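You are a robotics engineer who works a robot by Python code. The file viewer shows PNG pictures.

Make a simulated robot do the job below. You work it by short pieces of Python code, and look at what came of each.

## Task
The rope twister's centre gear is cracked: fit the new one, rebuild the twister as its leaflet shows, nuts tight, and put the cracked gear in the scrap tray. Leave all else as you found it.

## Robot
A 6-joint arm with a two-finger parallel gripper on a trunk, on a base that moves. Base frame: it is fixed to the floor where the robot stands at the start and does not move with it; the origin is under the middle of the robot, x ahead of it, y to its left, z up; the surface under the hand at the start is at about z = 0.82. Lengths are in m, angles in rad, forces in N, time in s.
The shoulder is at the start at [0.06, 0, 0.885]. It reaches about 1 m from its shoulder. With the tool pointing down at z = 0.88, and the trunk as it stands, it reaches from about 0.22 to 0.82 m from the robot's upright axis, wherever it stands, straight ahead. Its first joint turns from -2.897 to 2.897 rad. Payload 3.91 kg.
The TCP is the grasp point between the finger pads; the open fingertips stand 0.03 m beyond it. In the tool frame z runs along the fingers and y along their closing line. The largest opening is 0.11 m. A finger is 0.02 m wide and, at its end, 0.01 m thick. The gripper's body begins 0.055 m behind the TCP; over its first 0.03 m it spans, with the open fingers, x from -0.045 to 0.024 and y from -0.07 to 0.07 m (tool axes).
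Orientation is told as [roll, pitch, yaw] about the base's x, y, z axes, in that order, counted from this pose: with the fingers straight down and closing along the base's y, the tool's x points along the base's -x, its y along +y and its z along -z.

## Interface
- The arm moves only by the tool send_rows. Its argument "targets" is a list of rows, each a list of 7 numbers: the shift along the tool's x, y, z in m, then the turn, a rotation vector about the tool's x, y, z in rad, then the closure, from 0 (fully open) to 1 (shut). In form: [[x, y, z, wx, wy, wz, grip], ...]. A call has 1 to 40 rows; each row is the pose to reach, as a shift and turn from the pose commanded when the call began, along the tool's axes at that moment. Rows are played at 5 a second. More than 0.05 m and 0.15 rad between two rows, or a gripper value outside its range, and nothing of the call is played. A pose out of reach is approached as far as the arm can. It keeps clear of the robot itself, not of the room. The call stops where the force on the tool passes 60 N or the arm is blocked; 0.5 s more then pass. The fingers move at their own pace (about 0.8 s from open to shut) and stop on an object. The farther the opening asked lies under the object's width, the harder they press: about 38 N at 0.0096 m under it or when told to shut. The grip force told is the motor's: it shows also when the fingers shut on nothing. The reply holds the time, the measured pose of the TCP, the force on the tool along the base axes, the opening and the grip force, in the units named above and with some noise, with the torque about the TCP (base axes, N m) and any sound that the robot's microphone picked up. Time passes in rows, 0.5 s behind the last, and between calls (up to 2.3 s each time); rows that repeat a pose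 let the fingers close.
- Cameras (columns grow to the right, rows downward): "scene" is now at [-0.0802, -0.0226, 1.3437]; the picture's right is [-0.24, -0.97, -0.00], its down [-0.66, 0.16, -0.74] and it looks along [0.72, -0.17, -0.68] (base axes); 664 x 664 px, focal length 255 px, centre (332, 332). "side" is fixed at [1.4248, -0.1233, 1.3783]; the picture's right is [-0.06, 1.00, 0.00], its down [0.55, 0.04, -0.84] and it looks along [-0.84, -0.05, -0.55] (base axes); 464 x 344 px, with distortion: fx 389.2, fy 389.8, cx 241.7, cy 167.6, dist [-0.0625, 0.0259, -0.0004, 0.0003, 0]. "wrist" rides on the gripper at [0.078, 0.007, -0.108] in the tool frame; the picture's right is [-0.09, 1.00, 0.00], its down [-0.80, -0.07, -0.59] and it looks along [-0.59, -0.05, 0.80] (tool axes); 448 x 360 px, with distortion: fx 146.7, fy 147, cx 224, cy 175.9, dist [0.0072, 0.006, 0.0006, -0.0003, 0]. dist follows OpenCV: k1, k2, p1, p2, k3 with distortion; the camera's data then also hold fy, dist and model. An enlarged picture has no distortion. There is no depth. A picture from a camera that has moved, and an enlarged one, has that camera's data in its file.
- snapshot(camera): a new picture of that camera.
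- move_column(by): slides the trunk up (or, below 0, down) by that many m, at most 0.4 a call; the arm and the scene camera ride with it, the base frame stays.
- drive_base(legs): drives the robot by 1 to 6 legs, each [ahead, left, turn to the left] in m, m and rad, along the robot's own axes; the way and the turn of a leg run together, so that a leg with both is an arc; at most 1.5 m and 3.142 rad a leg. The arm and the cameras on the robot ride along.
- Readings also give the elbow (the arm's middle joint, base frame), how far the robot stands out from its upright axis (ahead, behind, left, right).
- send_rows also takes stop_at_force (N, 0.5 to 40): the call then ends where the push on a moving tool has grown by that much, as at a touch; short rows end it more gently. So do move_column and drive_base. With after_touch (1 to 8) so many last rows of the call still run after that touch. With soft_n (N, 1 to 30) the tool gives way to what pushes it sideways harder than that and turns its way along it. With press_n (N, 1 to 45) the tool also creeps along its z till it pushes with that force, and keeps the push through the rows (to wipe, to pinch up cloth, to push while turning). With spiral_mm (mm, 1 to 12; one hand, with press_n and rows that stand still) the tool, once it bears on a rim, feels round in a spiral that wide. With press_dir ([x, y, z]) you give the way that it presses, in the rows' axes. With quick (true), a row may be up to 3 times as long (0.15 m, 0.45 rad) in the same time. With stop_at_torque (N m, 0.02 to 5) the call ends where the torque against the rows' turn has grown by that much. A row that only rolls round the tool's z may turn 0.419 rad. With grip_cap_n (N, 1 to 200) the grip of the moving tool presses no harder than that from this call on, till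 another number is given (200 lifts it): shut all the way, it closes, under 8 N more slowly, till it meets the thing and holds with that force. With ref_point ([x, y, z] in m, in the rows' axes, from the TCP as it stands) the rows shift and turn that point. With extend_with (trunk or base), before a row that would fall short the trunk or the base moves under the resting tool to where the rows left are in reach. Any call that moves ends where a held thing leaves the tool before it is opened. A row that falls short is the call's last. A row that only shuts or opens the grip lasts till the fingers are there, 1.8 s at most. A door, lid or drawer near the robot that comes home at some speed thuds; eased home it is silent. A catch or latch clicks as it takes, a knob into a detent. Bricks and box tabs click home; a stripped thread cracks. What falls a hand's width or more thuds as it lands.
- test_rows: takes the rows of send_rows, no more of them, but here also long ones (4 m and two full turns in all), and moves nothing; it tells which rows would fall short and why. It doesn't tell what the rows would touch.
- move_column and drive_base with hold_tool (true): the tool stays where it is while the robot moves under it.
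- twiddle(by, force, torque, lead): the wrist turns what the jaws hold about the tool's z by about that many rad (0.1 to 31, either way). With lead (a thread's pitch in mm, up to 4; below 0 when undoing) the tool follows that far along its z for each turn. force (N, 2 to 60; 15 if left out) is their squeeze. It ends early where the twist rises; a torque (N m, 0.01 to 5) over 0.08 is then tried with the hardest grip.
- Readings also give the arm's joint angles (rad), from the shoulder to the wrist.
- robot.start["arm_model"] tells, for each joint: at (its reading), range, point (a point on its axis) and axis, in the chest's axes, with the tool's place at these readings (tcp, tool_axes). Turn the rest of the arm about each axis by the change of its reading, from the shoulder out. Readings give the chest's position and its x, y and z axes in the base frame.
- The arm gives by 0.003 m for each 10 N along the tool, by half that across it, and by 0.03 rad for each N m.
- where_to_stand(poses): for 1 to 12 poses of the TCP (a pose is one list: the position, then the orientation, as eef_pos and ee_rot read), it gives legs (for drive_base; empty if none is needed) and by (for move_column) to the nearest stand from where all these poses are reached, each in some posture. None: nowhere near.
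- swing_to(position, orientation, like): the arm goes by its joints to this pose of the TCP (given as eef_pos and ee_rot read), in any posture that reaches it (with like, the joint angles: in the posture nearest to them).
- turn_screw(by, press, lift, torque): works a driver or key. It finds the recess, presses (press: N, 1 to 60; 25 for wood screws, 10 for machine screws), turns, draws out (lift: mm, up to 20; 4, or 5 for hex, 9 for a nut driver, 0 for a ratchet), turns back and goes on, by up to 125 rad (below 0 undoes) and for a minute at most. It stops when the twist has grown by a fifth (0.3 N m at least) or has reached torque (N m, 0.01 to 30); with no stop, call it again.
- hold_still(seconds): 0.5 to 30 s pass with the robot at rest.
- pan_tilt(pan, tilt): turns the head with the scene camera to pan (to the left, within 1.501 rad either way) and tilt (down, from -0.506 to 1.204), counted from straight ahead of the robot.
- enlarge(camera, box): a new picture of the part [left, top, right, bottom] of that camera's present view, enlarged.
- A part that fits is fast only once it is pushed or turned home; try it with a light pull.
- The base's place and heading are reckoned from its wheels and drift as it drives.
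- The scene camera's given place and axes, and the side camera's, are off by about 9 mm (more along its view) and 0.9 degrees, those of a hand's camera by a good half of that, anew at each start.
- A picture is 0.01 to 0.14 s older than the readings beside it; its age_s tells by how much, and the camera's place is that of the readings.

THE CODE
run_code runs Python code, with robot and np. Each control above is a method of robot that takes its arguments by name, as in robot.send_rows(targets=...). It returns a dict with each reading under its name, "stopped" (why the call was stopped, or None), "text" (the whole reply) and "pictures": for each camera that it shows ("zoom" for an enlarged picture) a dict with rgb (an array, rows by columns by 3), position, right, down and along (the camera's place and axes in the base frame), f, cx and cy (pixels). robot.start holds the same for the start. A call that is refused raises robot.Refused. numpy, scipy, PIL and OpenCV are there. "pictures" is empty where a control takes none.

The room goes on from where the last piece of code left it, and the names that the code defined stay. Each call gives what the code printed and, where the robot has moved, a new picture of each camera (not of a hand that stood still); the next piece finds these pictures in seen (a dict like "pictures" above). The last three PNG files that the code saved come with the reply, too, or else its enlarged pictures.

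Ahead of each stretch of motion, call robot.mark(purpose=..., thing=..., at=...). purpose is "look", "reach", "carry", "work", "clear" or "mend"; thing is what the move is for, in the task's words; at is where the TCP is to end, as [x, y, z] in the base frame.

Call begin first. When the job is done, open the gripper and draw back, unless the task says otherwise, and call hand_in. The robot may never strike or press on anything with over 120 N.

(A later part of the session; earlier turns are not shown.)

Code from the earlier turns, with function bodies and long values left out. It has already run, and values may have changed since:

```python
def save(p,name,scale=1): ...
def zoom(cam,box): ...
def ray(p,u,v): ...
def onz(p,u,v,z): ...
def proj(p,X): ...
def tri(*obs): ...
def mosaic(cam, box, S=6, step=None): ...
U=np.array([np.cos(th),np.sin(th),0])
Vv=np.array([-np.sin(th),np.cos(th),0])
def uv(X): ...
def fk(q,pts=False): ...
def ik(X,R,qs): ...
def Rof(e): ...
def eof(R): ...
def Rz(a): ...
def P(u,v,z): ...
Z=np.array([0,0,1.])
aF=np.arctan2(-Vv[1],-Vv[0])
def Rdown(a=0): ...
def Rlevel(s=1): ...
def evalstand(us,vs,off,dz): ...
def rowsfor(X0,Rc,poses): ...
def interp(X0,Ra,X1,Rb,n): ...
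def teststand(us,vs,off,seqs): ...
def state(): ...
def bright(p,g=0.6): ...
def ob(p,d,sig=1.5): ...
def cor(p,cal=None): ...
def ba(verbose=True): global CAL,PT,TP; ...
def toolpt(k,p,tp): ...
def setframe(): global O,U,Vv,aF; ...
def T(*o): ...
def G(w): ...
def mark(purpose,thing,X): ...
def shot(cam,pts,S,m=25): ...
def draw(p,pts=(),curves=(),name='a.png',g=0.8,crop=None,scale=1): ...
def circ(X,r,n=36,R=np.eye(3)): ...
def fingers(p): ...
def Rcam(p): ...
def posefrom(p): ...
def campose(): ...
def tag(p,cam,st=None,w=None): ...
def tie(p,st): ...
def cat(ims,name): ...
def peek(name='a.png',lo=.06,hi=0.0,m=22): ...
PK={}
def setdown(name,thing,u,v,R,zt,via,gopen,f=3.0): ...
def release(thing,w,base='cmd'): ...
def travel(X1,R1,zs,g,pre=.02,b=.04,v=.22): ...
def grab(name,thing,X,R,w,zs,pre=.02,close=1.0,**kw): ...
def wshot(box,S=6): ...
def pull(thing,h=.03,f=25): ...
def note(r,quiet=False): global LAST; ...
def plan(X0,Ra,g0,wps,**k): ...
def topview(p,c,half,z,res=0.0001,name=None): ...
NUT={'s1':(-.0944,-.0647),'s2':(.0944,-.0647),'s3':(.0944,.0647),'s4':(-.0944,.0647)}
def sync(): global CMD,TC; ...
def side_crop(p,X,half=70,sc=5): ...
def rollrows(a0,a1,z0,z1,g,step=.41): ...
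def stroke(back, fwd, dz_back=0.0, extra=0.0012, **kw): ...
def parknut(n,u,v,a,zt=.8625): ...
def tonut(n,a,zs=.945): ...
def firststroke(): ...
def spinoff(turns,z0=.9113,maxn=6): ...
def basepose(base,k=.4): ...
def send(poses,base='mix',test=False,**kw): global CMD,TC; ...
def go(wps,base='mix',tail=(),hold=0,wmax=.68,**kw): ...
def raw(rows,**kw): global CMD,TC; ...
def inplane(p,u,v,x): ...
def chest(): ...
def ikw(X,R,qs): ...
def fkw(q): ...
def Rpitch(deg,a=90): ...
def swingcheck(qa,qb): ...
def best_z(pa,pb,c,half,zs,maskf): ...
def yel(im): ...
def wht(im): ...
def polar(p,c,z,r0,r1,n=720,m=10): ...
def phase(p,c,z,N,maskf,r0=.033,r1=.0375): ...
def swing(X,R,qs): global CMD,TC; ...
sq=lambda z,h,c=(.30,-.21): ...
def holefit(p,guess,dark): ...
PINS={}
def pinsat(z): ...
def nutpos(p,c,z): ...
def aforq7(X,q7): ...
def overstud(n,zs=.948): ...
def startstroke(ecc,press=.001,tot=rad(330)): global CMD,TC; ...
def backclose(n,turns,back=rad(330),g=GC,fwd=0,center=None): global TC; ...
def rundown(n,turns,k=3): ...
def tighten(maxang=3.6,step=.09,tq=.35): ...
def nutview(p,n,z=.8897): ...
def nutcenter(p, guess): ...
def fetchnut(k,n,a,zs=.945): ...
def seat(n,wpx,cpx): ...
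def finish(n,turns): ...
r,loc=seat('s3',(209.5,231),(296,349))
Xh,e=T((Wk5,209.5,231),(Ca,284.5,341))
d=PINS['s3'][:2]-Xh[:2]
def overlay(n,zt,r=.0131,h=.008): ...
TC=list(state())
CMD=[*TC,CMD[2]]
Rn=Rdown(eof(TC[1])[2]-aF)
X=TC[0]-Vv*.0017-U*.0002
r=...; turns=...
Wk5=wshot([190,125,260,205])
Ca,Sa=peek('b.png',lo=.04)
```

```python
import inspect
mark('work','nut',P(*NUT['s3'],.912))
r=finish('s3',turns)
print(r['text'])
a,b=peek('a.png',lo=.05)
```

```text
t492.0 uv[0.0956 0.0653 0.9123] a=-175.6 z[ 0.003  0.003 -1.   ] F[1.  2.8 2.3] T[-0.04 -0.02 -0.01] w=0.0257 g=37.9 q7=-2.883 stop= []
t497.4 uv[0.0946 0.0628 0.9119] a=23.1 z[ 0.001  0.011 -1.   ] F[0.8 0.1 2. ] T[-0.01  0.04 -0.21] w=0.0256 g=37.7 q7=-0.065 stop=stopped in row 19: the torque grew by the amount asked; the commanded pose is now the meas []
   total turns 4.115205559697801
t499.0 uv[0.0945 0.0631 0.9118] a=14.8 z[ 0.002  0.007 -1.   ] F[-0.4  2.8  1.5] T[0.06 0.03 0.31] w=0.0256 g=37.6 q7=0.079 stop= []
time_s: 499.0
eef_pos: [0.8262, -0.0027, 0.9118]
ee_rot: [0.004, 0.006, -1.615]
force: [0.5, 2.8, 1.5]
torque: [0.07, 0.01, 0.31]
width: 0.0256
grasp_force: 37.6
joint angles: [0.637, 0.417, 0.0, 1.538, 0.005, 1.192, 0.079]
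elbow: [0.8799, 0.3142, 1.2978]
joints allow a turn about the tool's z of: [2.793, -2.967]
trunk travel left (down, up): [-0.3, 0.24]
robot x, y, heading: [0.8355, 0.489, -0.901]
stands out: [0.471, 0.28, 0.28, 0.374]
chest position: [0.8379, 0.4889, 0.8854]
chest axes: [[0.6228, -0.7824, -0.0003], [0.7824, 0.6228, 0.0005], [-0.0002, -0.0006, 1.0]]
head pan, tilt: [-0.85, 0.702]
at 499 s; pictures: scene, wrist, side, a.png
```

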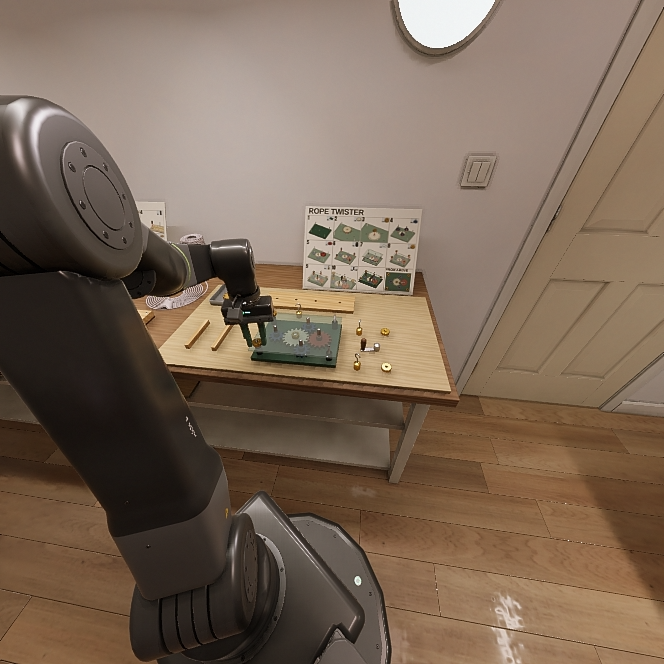

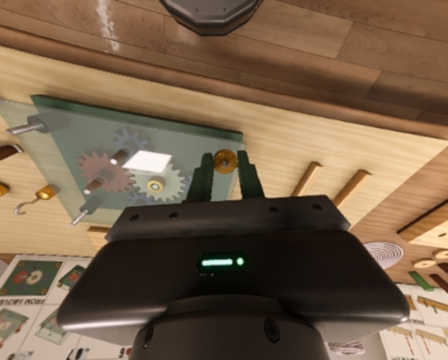

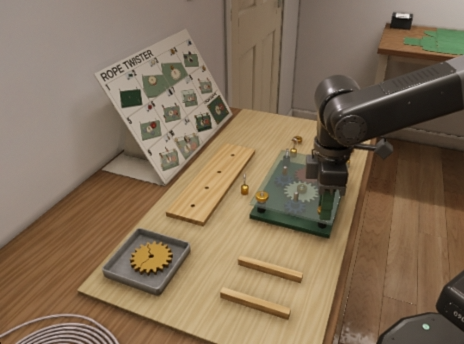

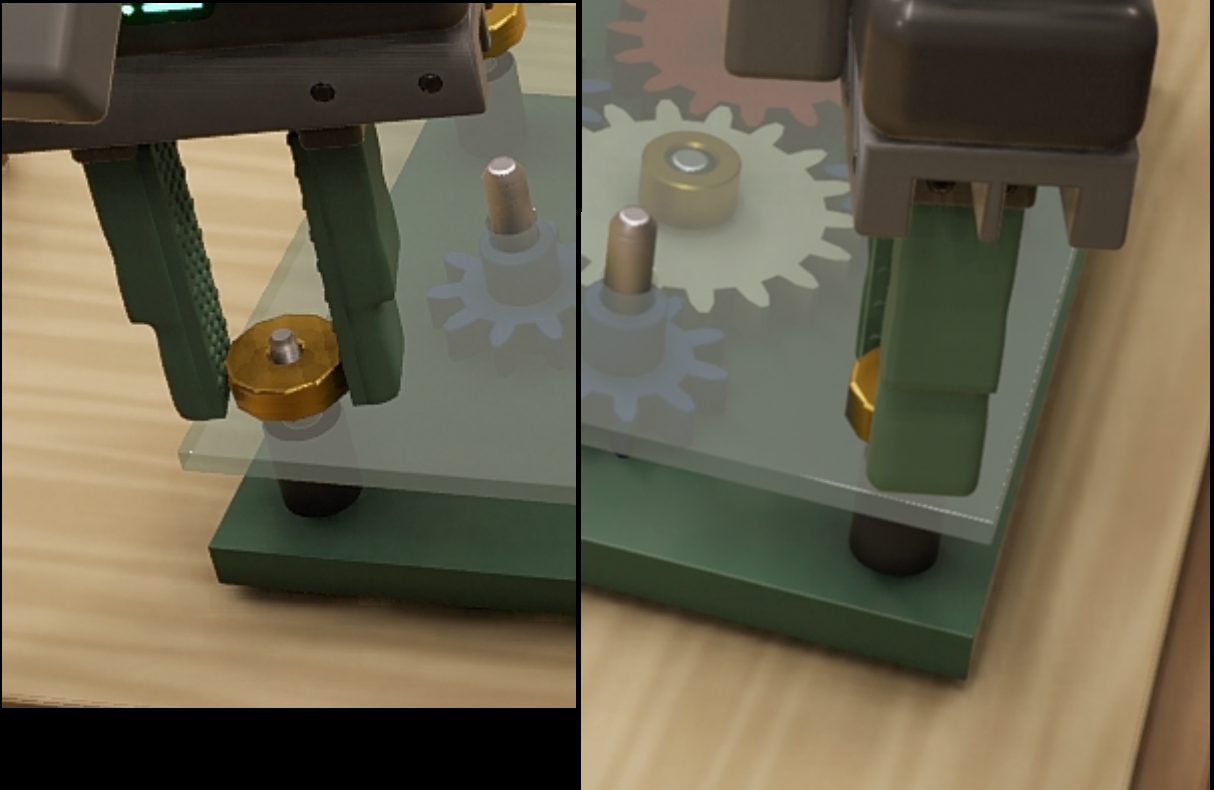

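```python
print(uv(PK['s4'][0]),uv(PK['s1'][0]))
res=fetchnut('s4','s4',59.7)
if res: 
    Wk2,Ca,Sa=res
    zt=uv(state()[0])[2]-.020
    oa,ob=overlay('s4',zt)
```

```text
[-0.2467  0.0708  0.8663] [-0.246  -0.0749  0.8665]
t499.5 uv[0.0949 0.0651 0.9105] a=14.3 z[ 0.003  0.007 -1.   ] F[-0.5 -0.1  0.2] T[ 0.01  0.01 -0.03] w=0.0407 g=0.1 q7=0.086 stop= ['mean force: [0.36, 0.98, 0.9]']
    err mm [ 0.4  2.2 -1.4] mrad [-4. -3.  7.]
t503.1 uv[-0.2466  0.0703  0.8837] a=59.7 z[-0.001  0.001 -1.   ] F[-0.6  1.1  0. ] T[ 0.   -0.01  0.06] w=0.0407 g=0.1 q7=-1.443 stop= []
    err mm [ 0.1 -0.5 -0.1] mrad [ 1.  1. -0.]
t504.7 uv[-0.2478  0.0681  0.865 ] a=59.7 z[-0.001  0.001 -1.   ] F[0.4 0.1 0.2] T[-0.03  0.01 -0.01] w=0.0255 g=23.8 q7=-1.445 stop= ['mean force: [-0.25, -0.23, -0.27]']
    err mm [ 0.2 -1.7 -0.8] mrad [ 1.  1. -0.]
t508.5 uv[-0.0947  0.0637  0.9357] a=160.6 z[ 0.001  0.001 -1.   ] F[ 1.1 -0.8  0. ] T[-0.04  0.02 -0.01] w=0.0255 g=23.5 q7=-2.889 stop= []
    err mm [-0.3 -1.  -0.3] mrad [ 1. -1.  7.]
[-0.0947  0.0644  0.9358]
at 509 s; pictures: scene, wrist, side, a.png, b.png
```

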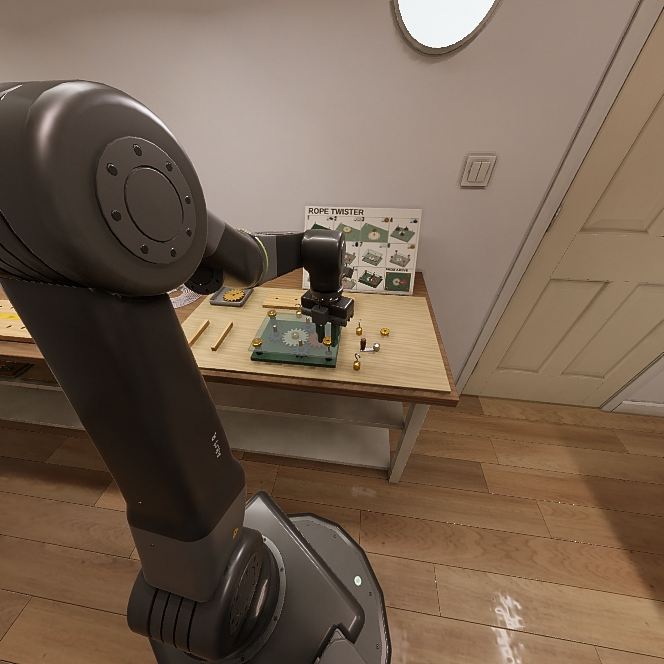

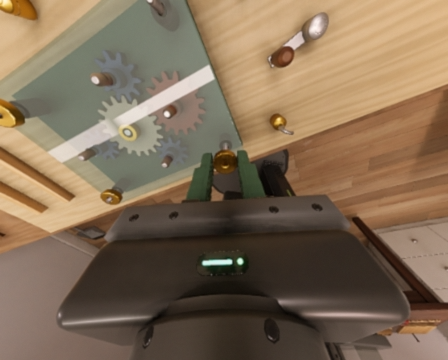

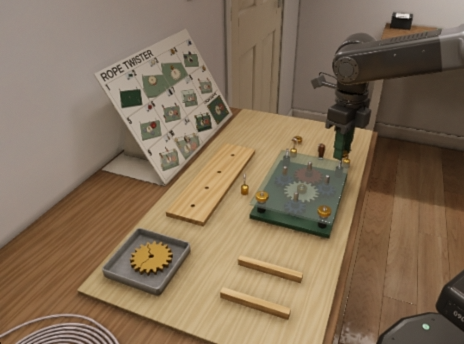

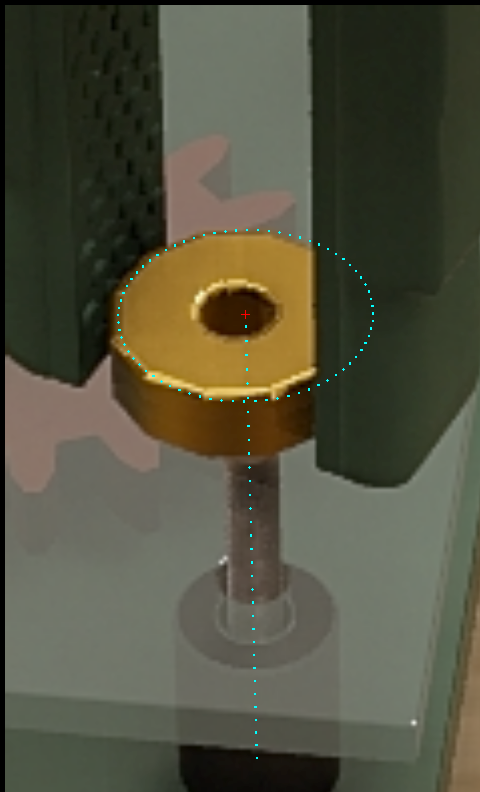

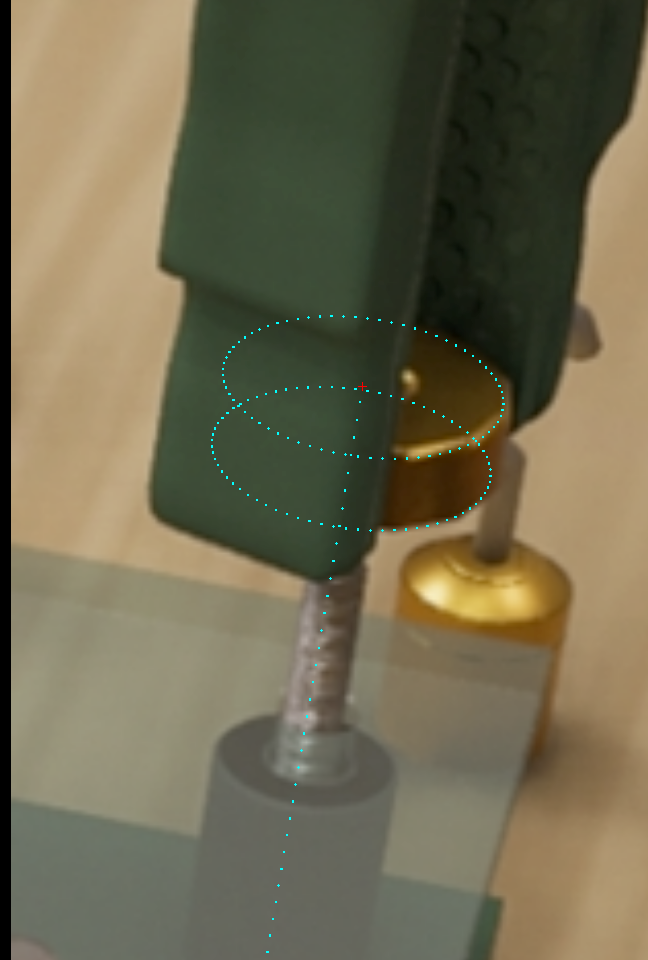

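```python
print(uv(TC[0]),uv(state()[0]))
X=oa['st'][0]-U*.0011
print(uv(X))
r=go([(np.array([X[0],X[1],.931]),TC[1],CMD[2],.012),(np.array([X[0],X[1],.911]),TC[1],CMD[2],.012)],base='tc',stop_at_force=5)
a,b=peek('a.png',lo=.05)
Wk3=wshot([190,125,260,205]); X,R=Wk3['st']; draw(Wk3,[X+R[:,2]*.0213],name='b.png',scale=2)
```

```text
[-0.0944  0.0647  0.936 ] [-0.0947  0.0637  0.9357]
[-0.0958  0.0644  0.9358]
t511.2 uv[-0.0951  0.0642  0.917 ] a=160.6 z[ 0.001 -0.    -1.   ] F[ 0.3 -0.5 -0.8] T[-0.07 -0.03  0.  ] w=0.0255 g=23.1 q7=-2.89 stop=stopped in row 11: the force on the tool changed by as much as was asked; the commanded po []
    err mm [ 0.4 -0.3 -0. ] mrad [-0. -1.  7.]
at 511 s; pictures: scene, wrist, side, a.png, b.png
```

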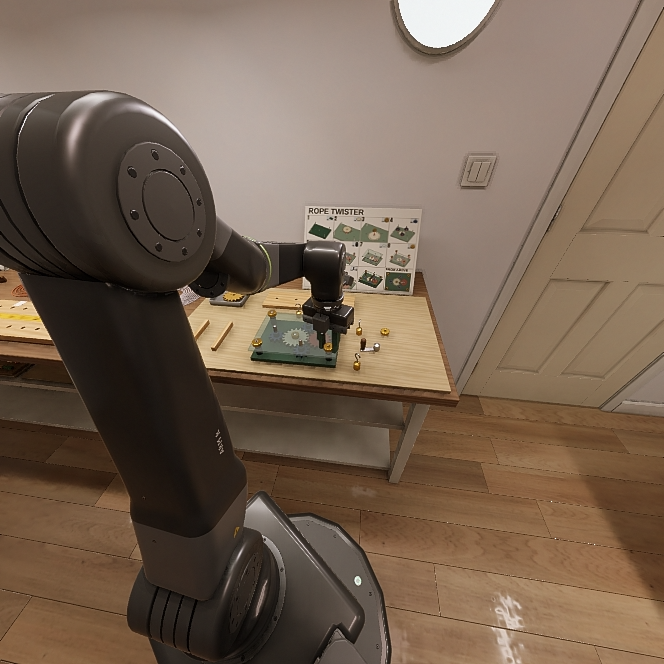

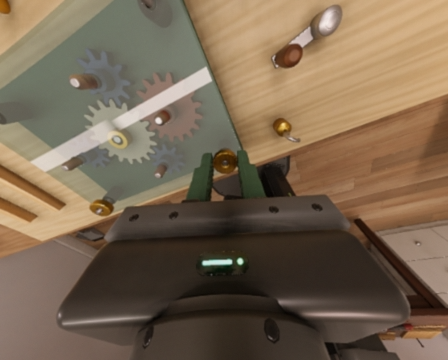

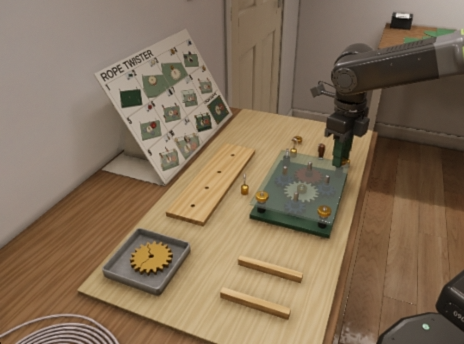

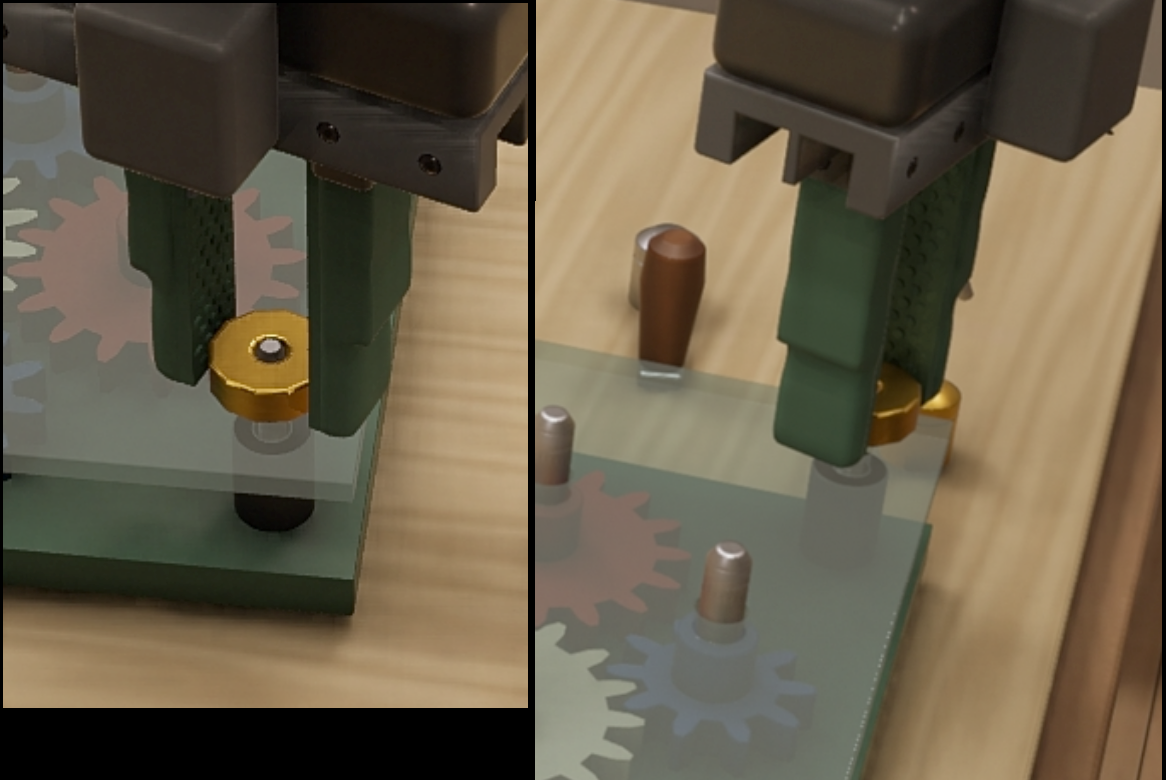

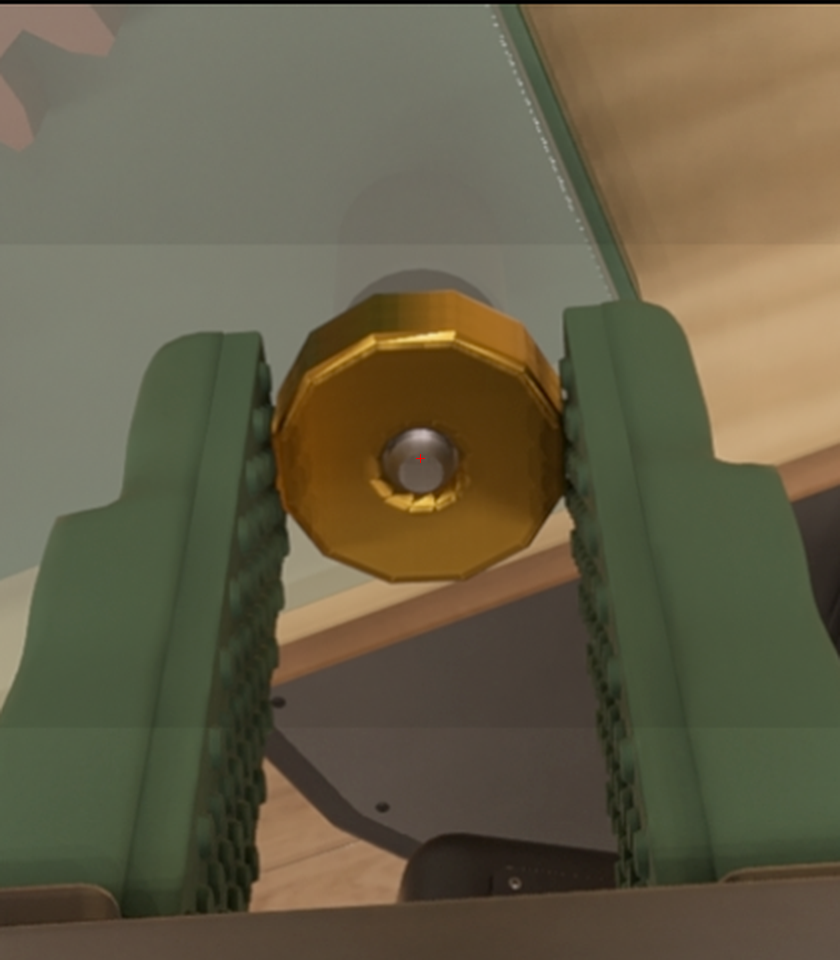

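```python
X,R=state(); loc=R.T@(P(*NUT['s4'],.9)-X); print(loc)
r,t=startstroke(0.0)
if not r['stopped']:
    turns=rundown('s4',t/6.283); print(turns)
a,b=peek('a.png',lo=.05)
```

```text
[-0.0007 -0.0005  0.017 ]
t516.1 uv[-0.0949  0.0634  0.9143] a=-169.8 z[ 0.005 -0.    -1.   ] F[ 2.5 -0.2  2.4] T[-0.01 -0.07  0.03] w=0.0255 g=23.8 q7=2.873 stop= []
t524.7 uv[-0.0953  0.066   0.9129] a=-170.0 z[-0.001 -0.    -1.   ] F[-4.6  0.8  1.5] T[-0.01  0.04  0.02] w=0.0259 g=24.4 q7=2.885 stop= []
t533.7 uv[-0.0955  0.0652  0.9124] a=-169.6 z[ 0.     0.003 -1.   ] F[-1.7  2.8  0.6] T[0.01 0.11 0.02] w=0.0256 g=25.2 q7=2.878 stop= []
t542.1 uv[-0.0946  0.0638  0.9123] a=-169.7 z[-0.002 -0.005 -1.   ] F[-4.3 -2.8  0.7] T[0.01 0.01 0.05] w=0.0256 g=22.7 q7=2.88 stop= []
3.666693702304836
at 542 s; pictures: scene, wrist, side, a.png
```

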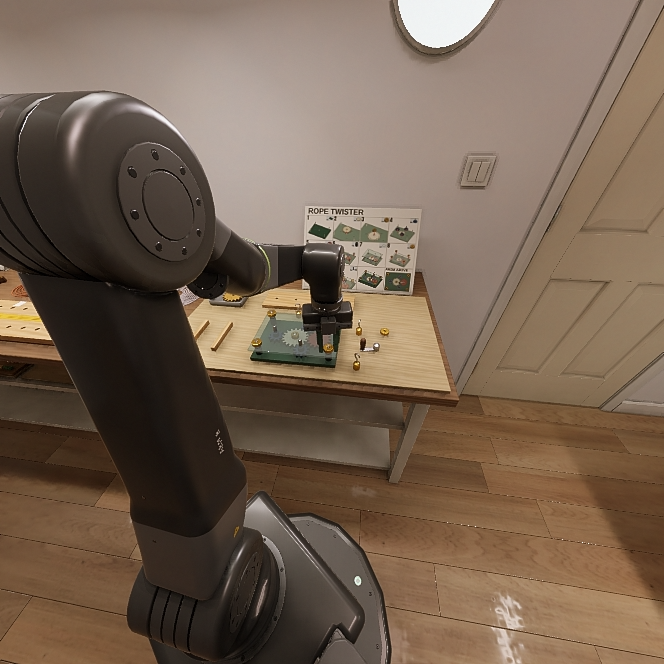

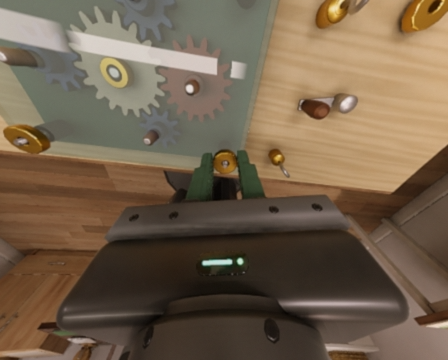

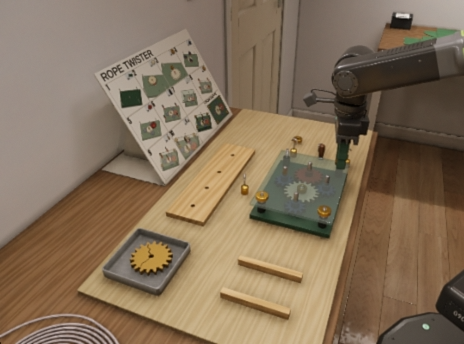

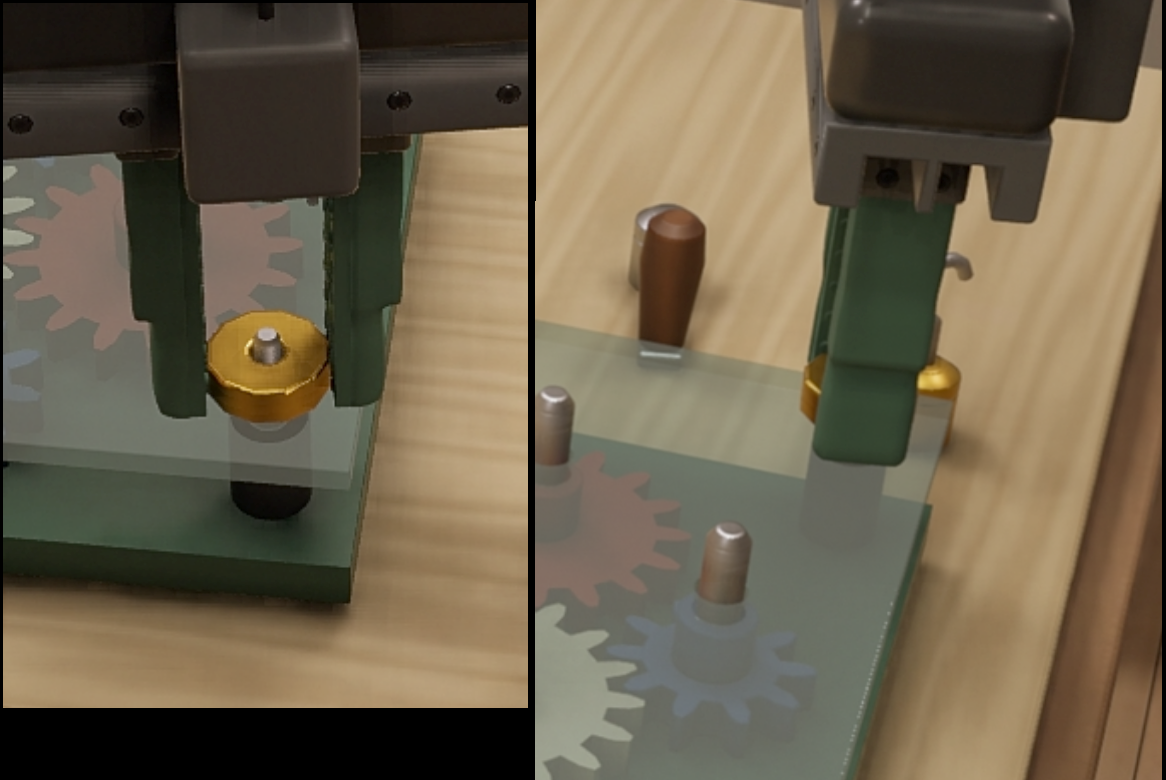

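```python
mark('work','nut',P(*NUT['s4'],.912))
r=finish('s4',turns)
a,b=peek('a.png',lo=.05)
```

```text
t547.7 uv[-0.0947  0.0643  0.9119] a=160.4 z[-0.001 -0.004 -1.   ] F[-3.3  0.2 -0.4] T[0.01 0.03 0.  ] w=0.0259 g=38.3 q7=-2.883 stop= []
t553.1 uv[-0.0943  0.0652  0.9106] a=-3.4 z[-0.003 -0.007 -1.   ] F[-1.6 -0.9  0.8] T[-0.1   0.01 -0.05] w=0.0254 g=38.7 q7=-0.019 stop=stopped in row 20: the torque grew by the amount asked; the commanded pose is now the meas []
   total turns 4.122526903005139
t554.5 uv[-0.0942  0.0652  0.9106] a=-11.9 z[-0.005 -0.004 -1.   ] F[-2.6  0.2  0.1] T[-0.02  0.    0.32] w=0.0254 g=37.7 q7=0.127 stop= []
at 555 s; pictures: scene, wrist, side, a.png
```

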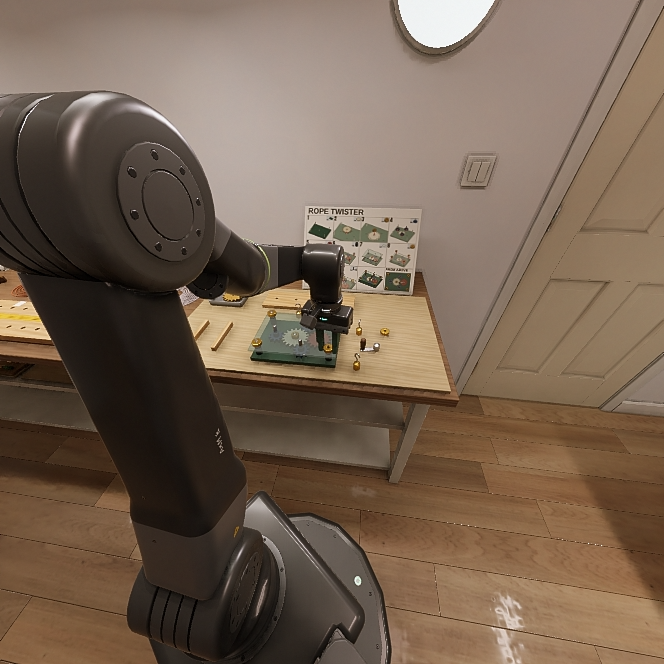

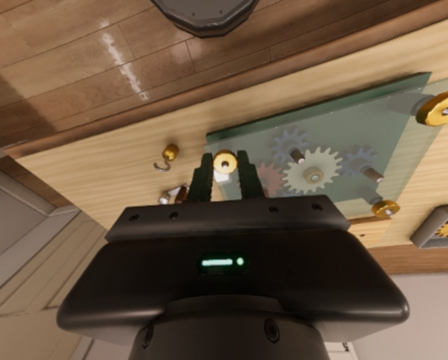

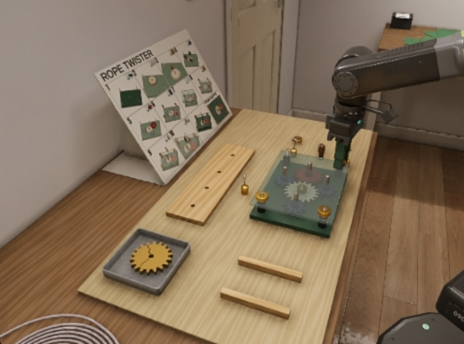

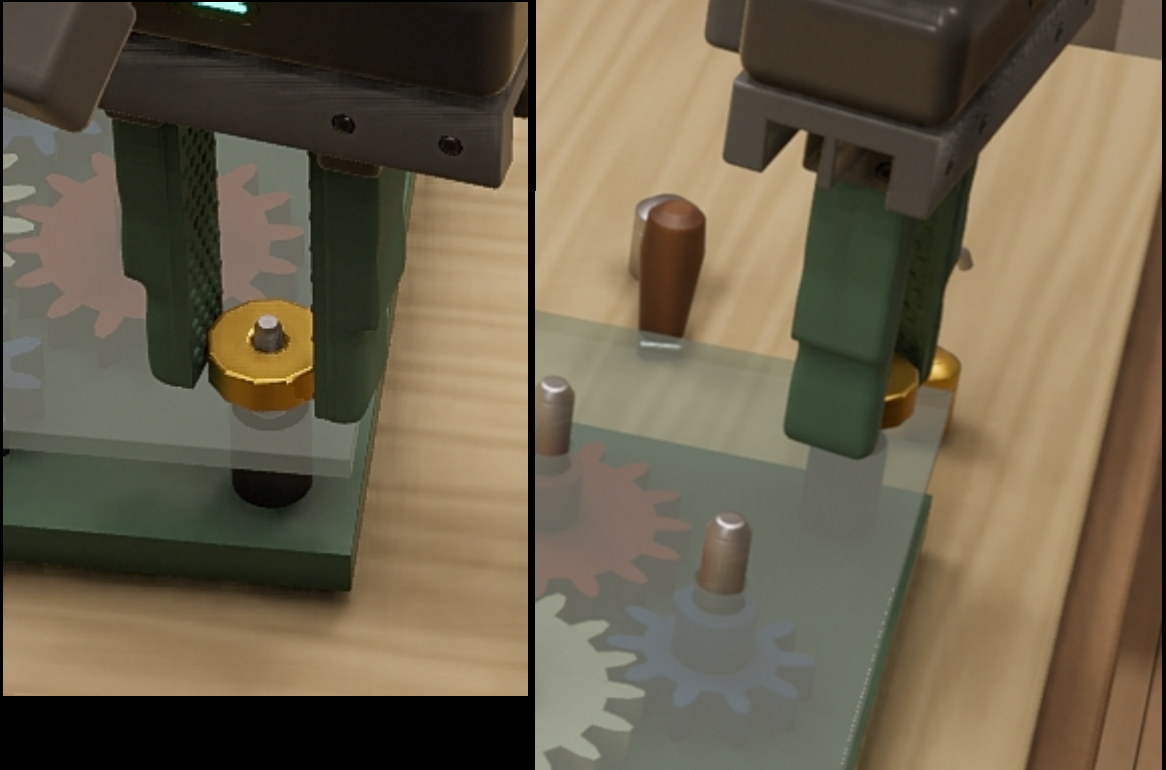

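```python
res=fetchnut('s1','s1',45.0)
if res: 
    Wk2,Ca,Sa=res
    zt=uv(state()[0])[2]-.020
    oa,ob=overlay('s1',zt)
```

```text
t555.4 uv[-0.0951  0.0651  0.9119] a=-12.4 z[-0.005 -0.001 -1.   ] F[ 0.4 -0.8 -0.8] T[-0.05 -0.01 -0.01] w=0.0405 g=0.1 q7=0.138 stop= ['mean force: [-1.02, 0.52, -0.48]']
    err mm [-0.8 -0.1  1.3] mrad [6. 2. 2.]
t558.3 uv[-0.2456 -0.0753  0.8821] a=44.9 z[ 0.003 -0.003 -1.   ] F[-0.9 -0.2 -0.9] T[ 0.03 -0.01  0.01] w=0.0405 g=0.2 q7=-1.096 stop= []
    err mm [ 0.4 -0.4 -1.7] mrad [-3. -3. -2.]
t560.2 uv[-0.2466 -0.076   0.8663] a=45.1 z[-0.006 -0.    -1.   ] F[0.7 0.3 0.1] T[-0.    0.01 -0.05] w=0.0256 g=23.3 q7=-1.093 stop= ['mean force: [-0.08, 0.09, -0.37]']
    err mm [ 0.5 -0.9  0.5] mrad [-0.  6.  1.]
t564.4 uv[-0.0948 -0.0639  0.937 ] a=161.6 z[ 0.002  0.002 -1.   ] F[-0.1  0.7  0. ] T[0.01 0.01 0.02] w=0.0256 g=23.8 q7=-2.885 stop= []
    err mm [-0.4  0.8  1. ] mrad [ 2. -2.  3.]
[-0.0941 -0.064   0.937 ]
at 564 s; pictures: scene, wrist, side, a.png, b.png
```

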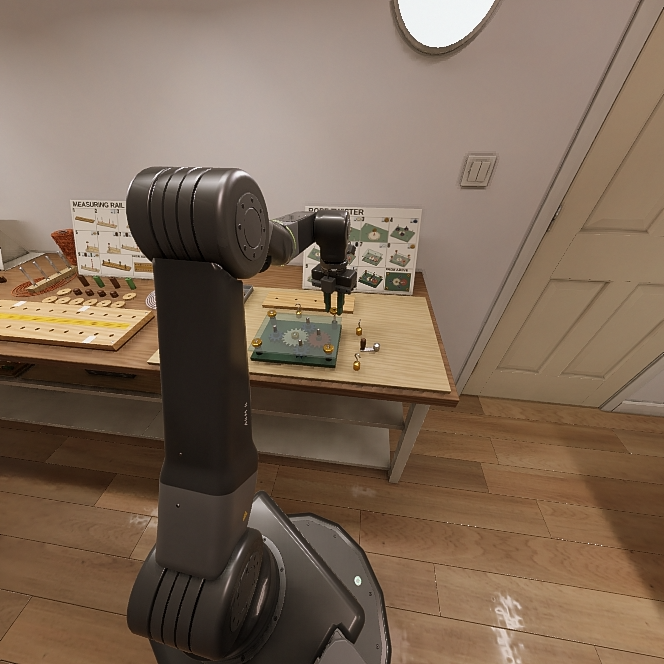

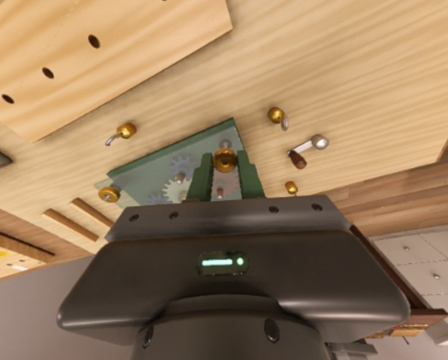

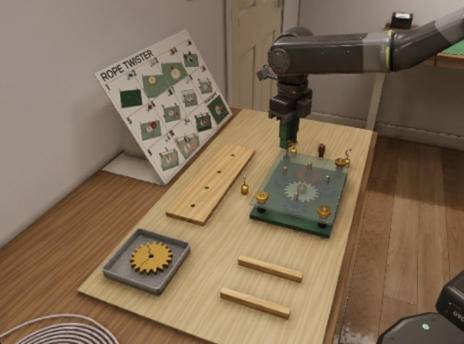

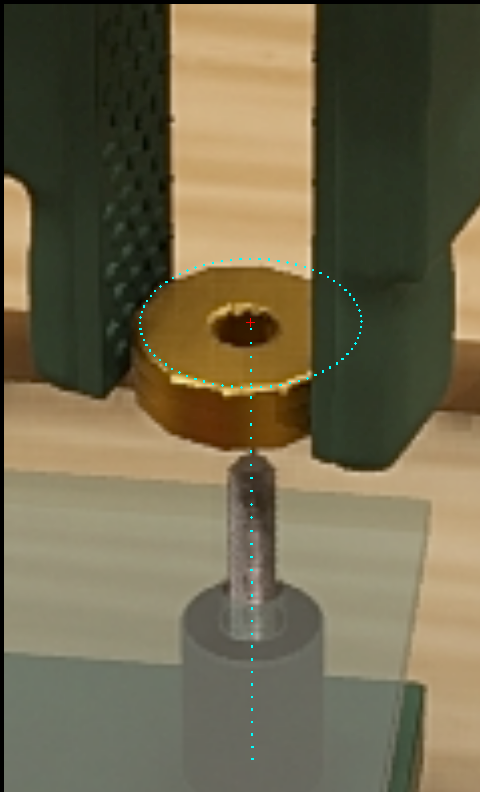

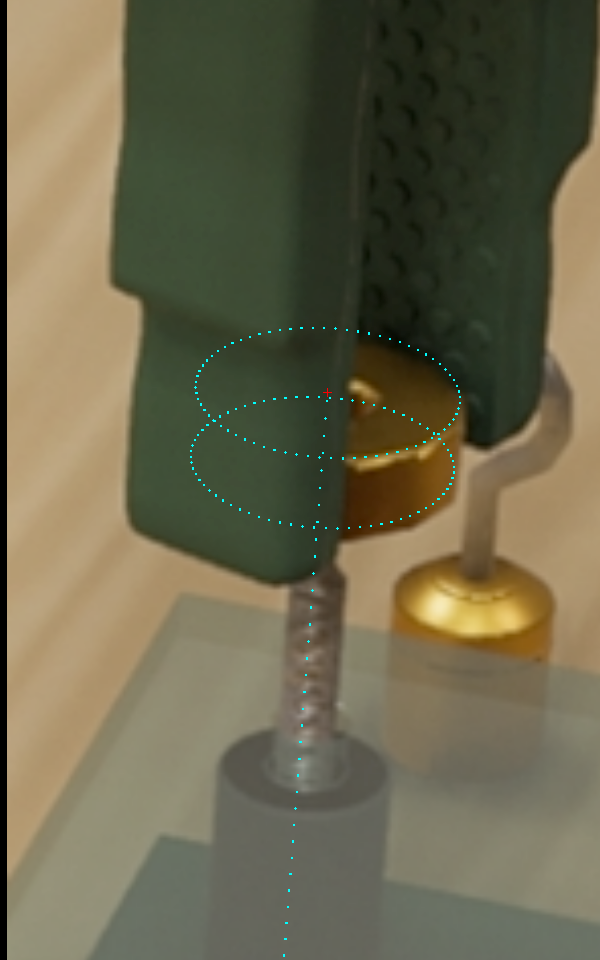

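```python
X=oa['st'][0]-U*.0009
print(uv(X))
r=go([(np.array([X[0],X[1],.931]),TC[1],CMD[2],.012),(np.array([X[0],X[1],.911]),TC[1],CMD[2],.012)],base='tc',stop_at_force=5)
a,b=peek('a.png',lo=.05)
Wk3=wshot([190,125,260,205]); X,R=Wk3['st']; draw(Wk3,[X+R[:,2]*.0213],name='b.png',scale=2)
```

```text
[-0.095 -0.064  0.937]
t567.1 uv[-0.0951 -0.0644  0.9153] a=161.5 z[ 0.  0. -1.] F[-0.9 -1.4 -0.1] T[-0.02  0.03  0.  ] w=0.0256 g=23.6 q7=-2.885 stop=stopped in row 11: the force on the tool changed by as much as was asked; the commanded po []
    err mm [-0.2 -0.3 -0. ] mrad [0. 0. 1.]
at 567 s; pictures: scene, wrist, side, a.png, b.png
```

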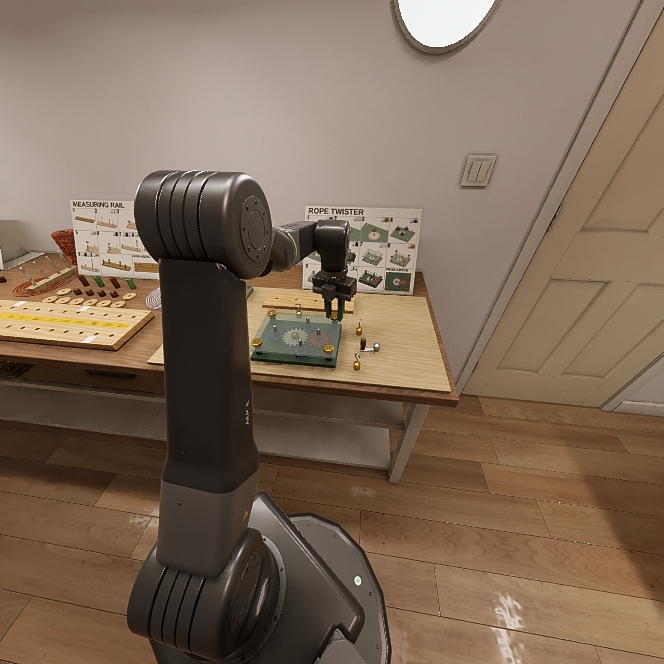

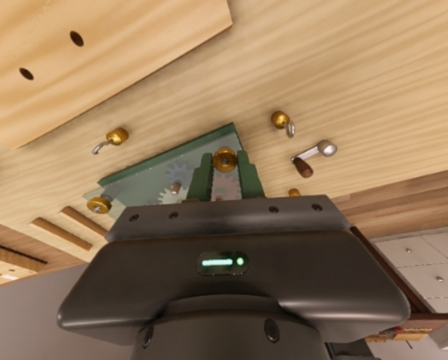

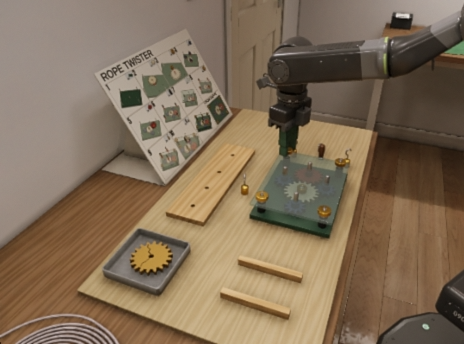

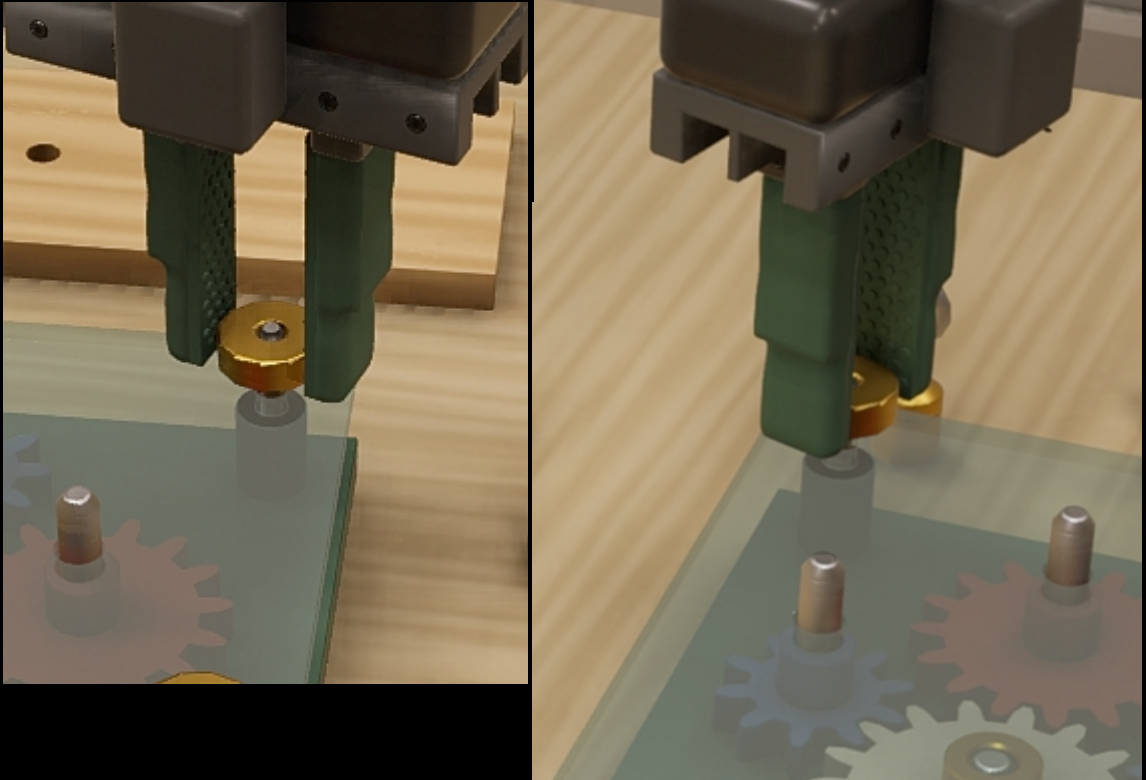

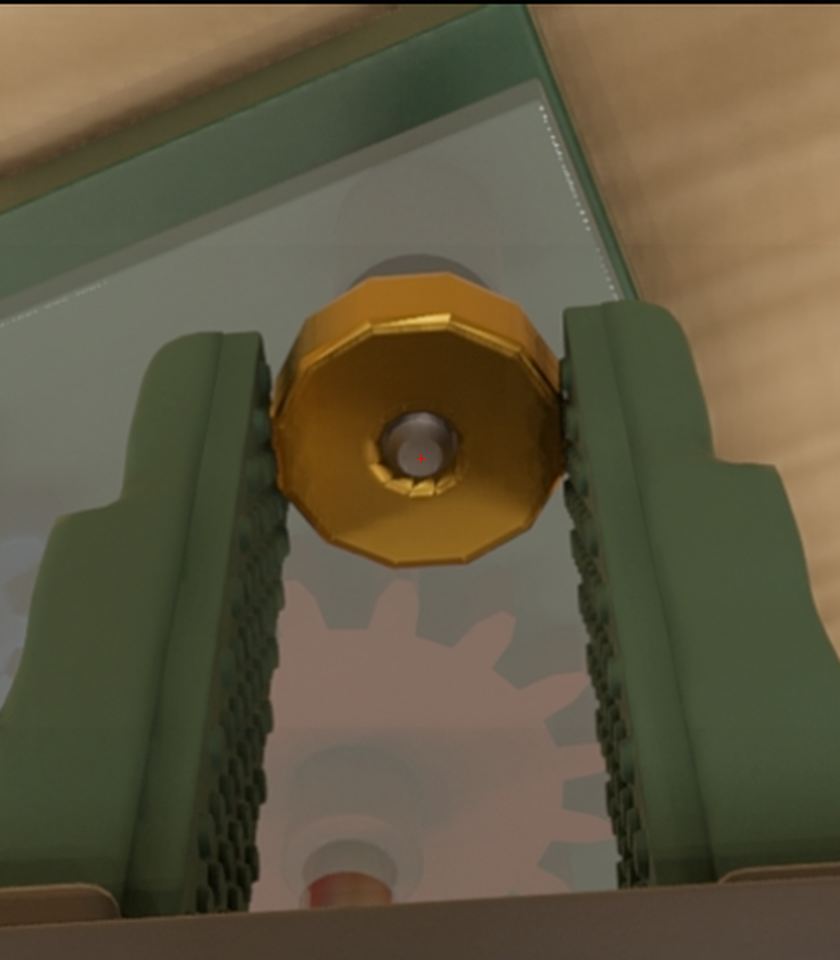

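```python
X,R=state(); loc=R.T@(P(*NUT['s1'],.9)-X); print(loc)
r,t=startstroke(0.0009)
if not r['stopped']:
    turns=rundown('s1',t/6.283); print(turns)
a,b=peek('a.png',lo=.05)
```

```text
[ 0.     -0.0007  0.0153]
t571.8 uv[-0.0962 -0.0635  0.9156] a=-168.6 z[ 0.    -0.006 -1.   ] F[-2.1 -5.5  2.6] T[-0.06  0.05  0.02] w=0.0256 g=23.4 q7=2.876 stop= []
t580.7 uv[-0.0958 -0.0649  0.9127] a=-168.5 z[-0.002 -0.    -1.   ] F[-4.   1.1  0.8] T[-0.02  0.04  0.  ] w=0.0256 g=22.4 q7=2.88 stop= []
t590.0 uv[-0.0958 -0.0644  0.9131] a=-168.9 z[-0.002  0.004 -1.   ] F[-3.7  1.8  1.7] T[-0.04  0.03  0.04] w=0.026 g=24.4 q7=2.883 stop= []
t598.8 uv[-0.0956 -0.065   0.9122] a=-168.6 z[-0.002  0.003 -1.   ] F[-5.6  1.4  1.8] T[0.   0.2  0.02] w=0.0256 g=25.3 q7=2.88 stop= []
3.666693702304836
at 599 s; pictures: scene, wrist, side, a.png
```

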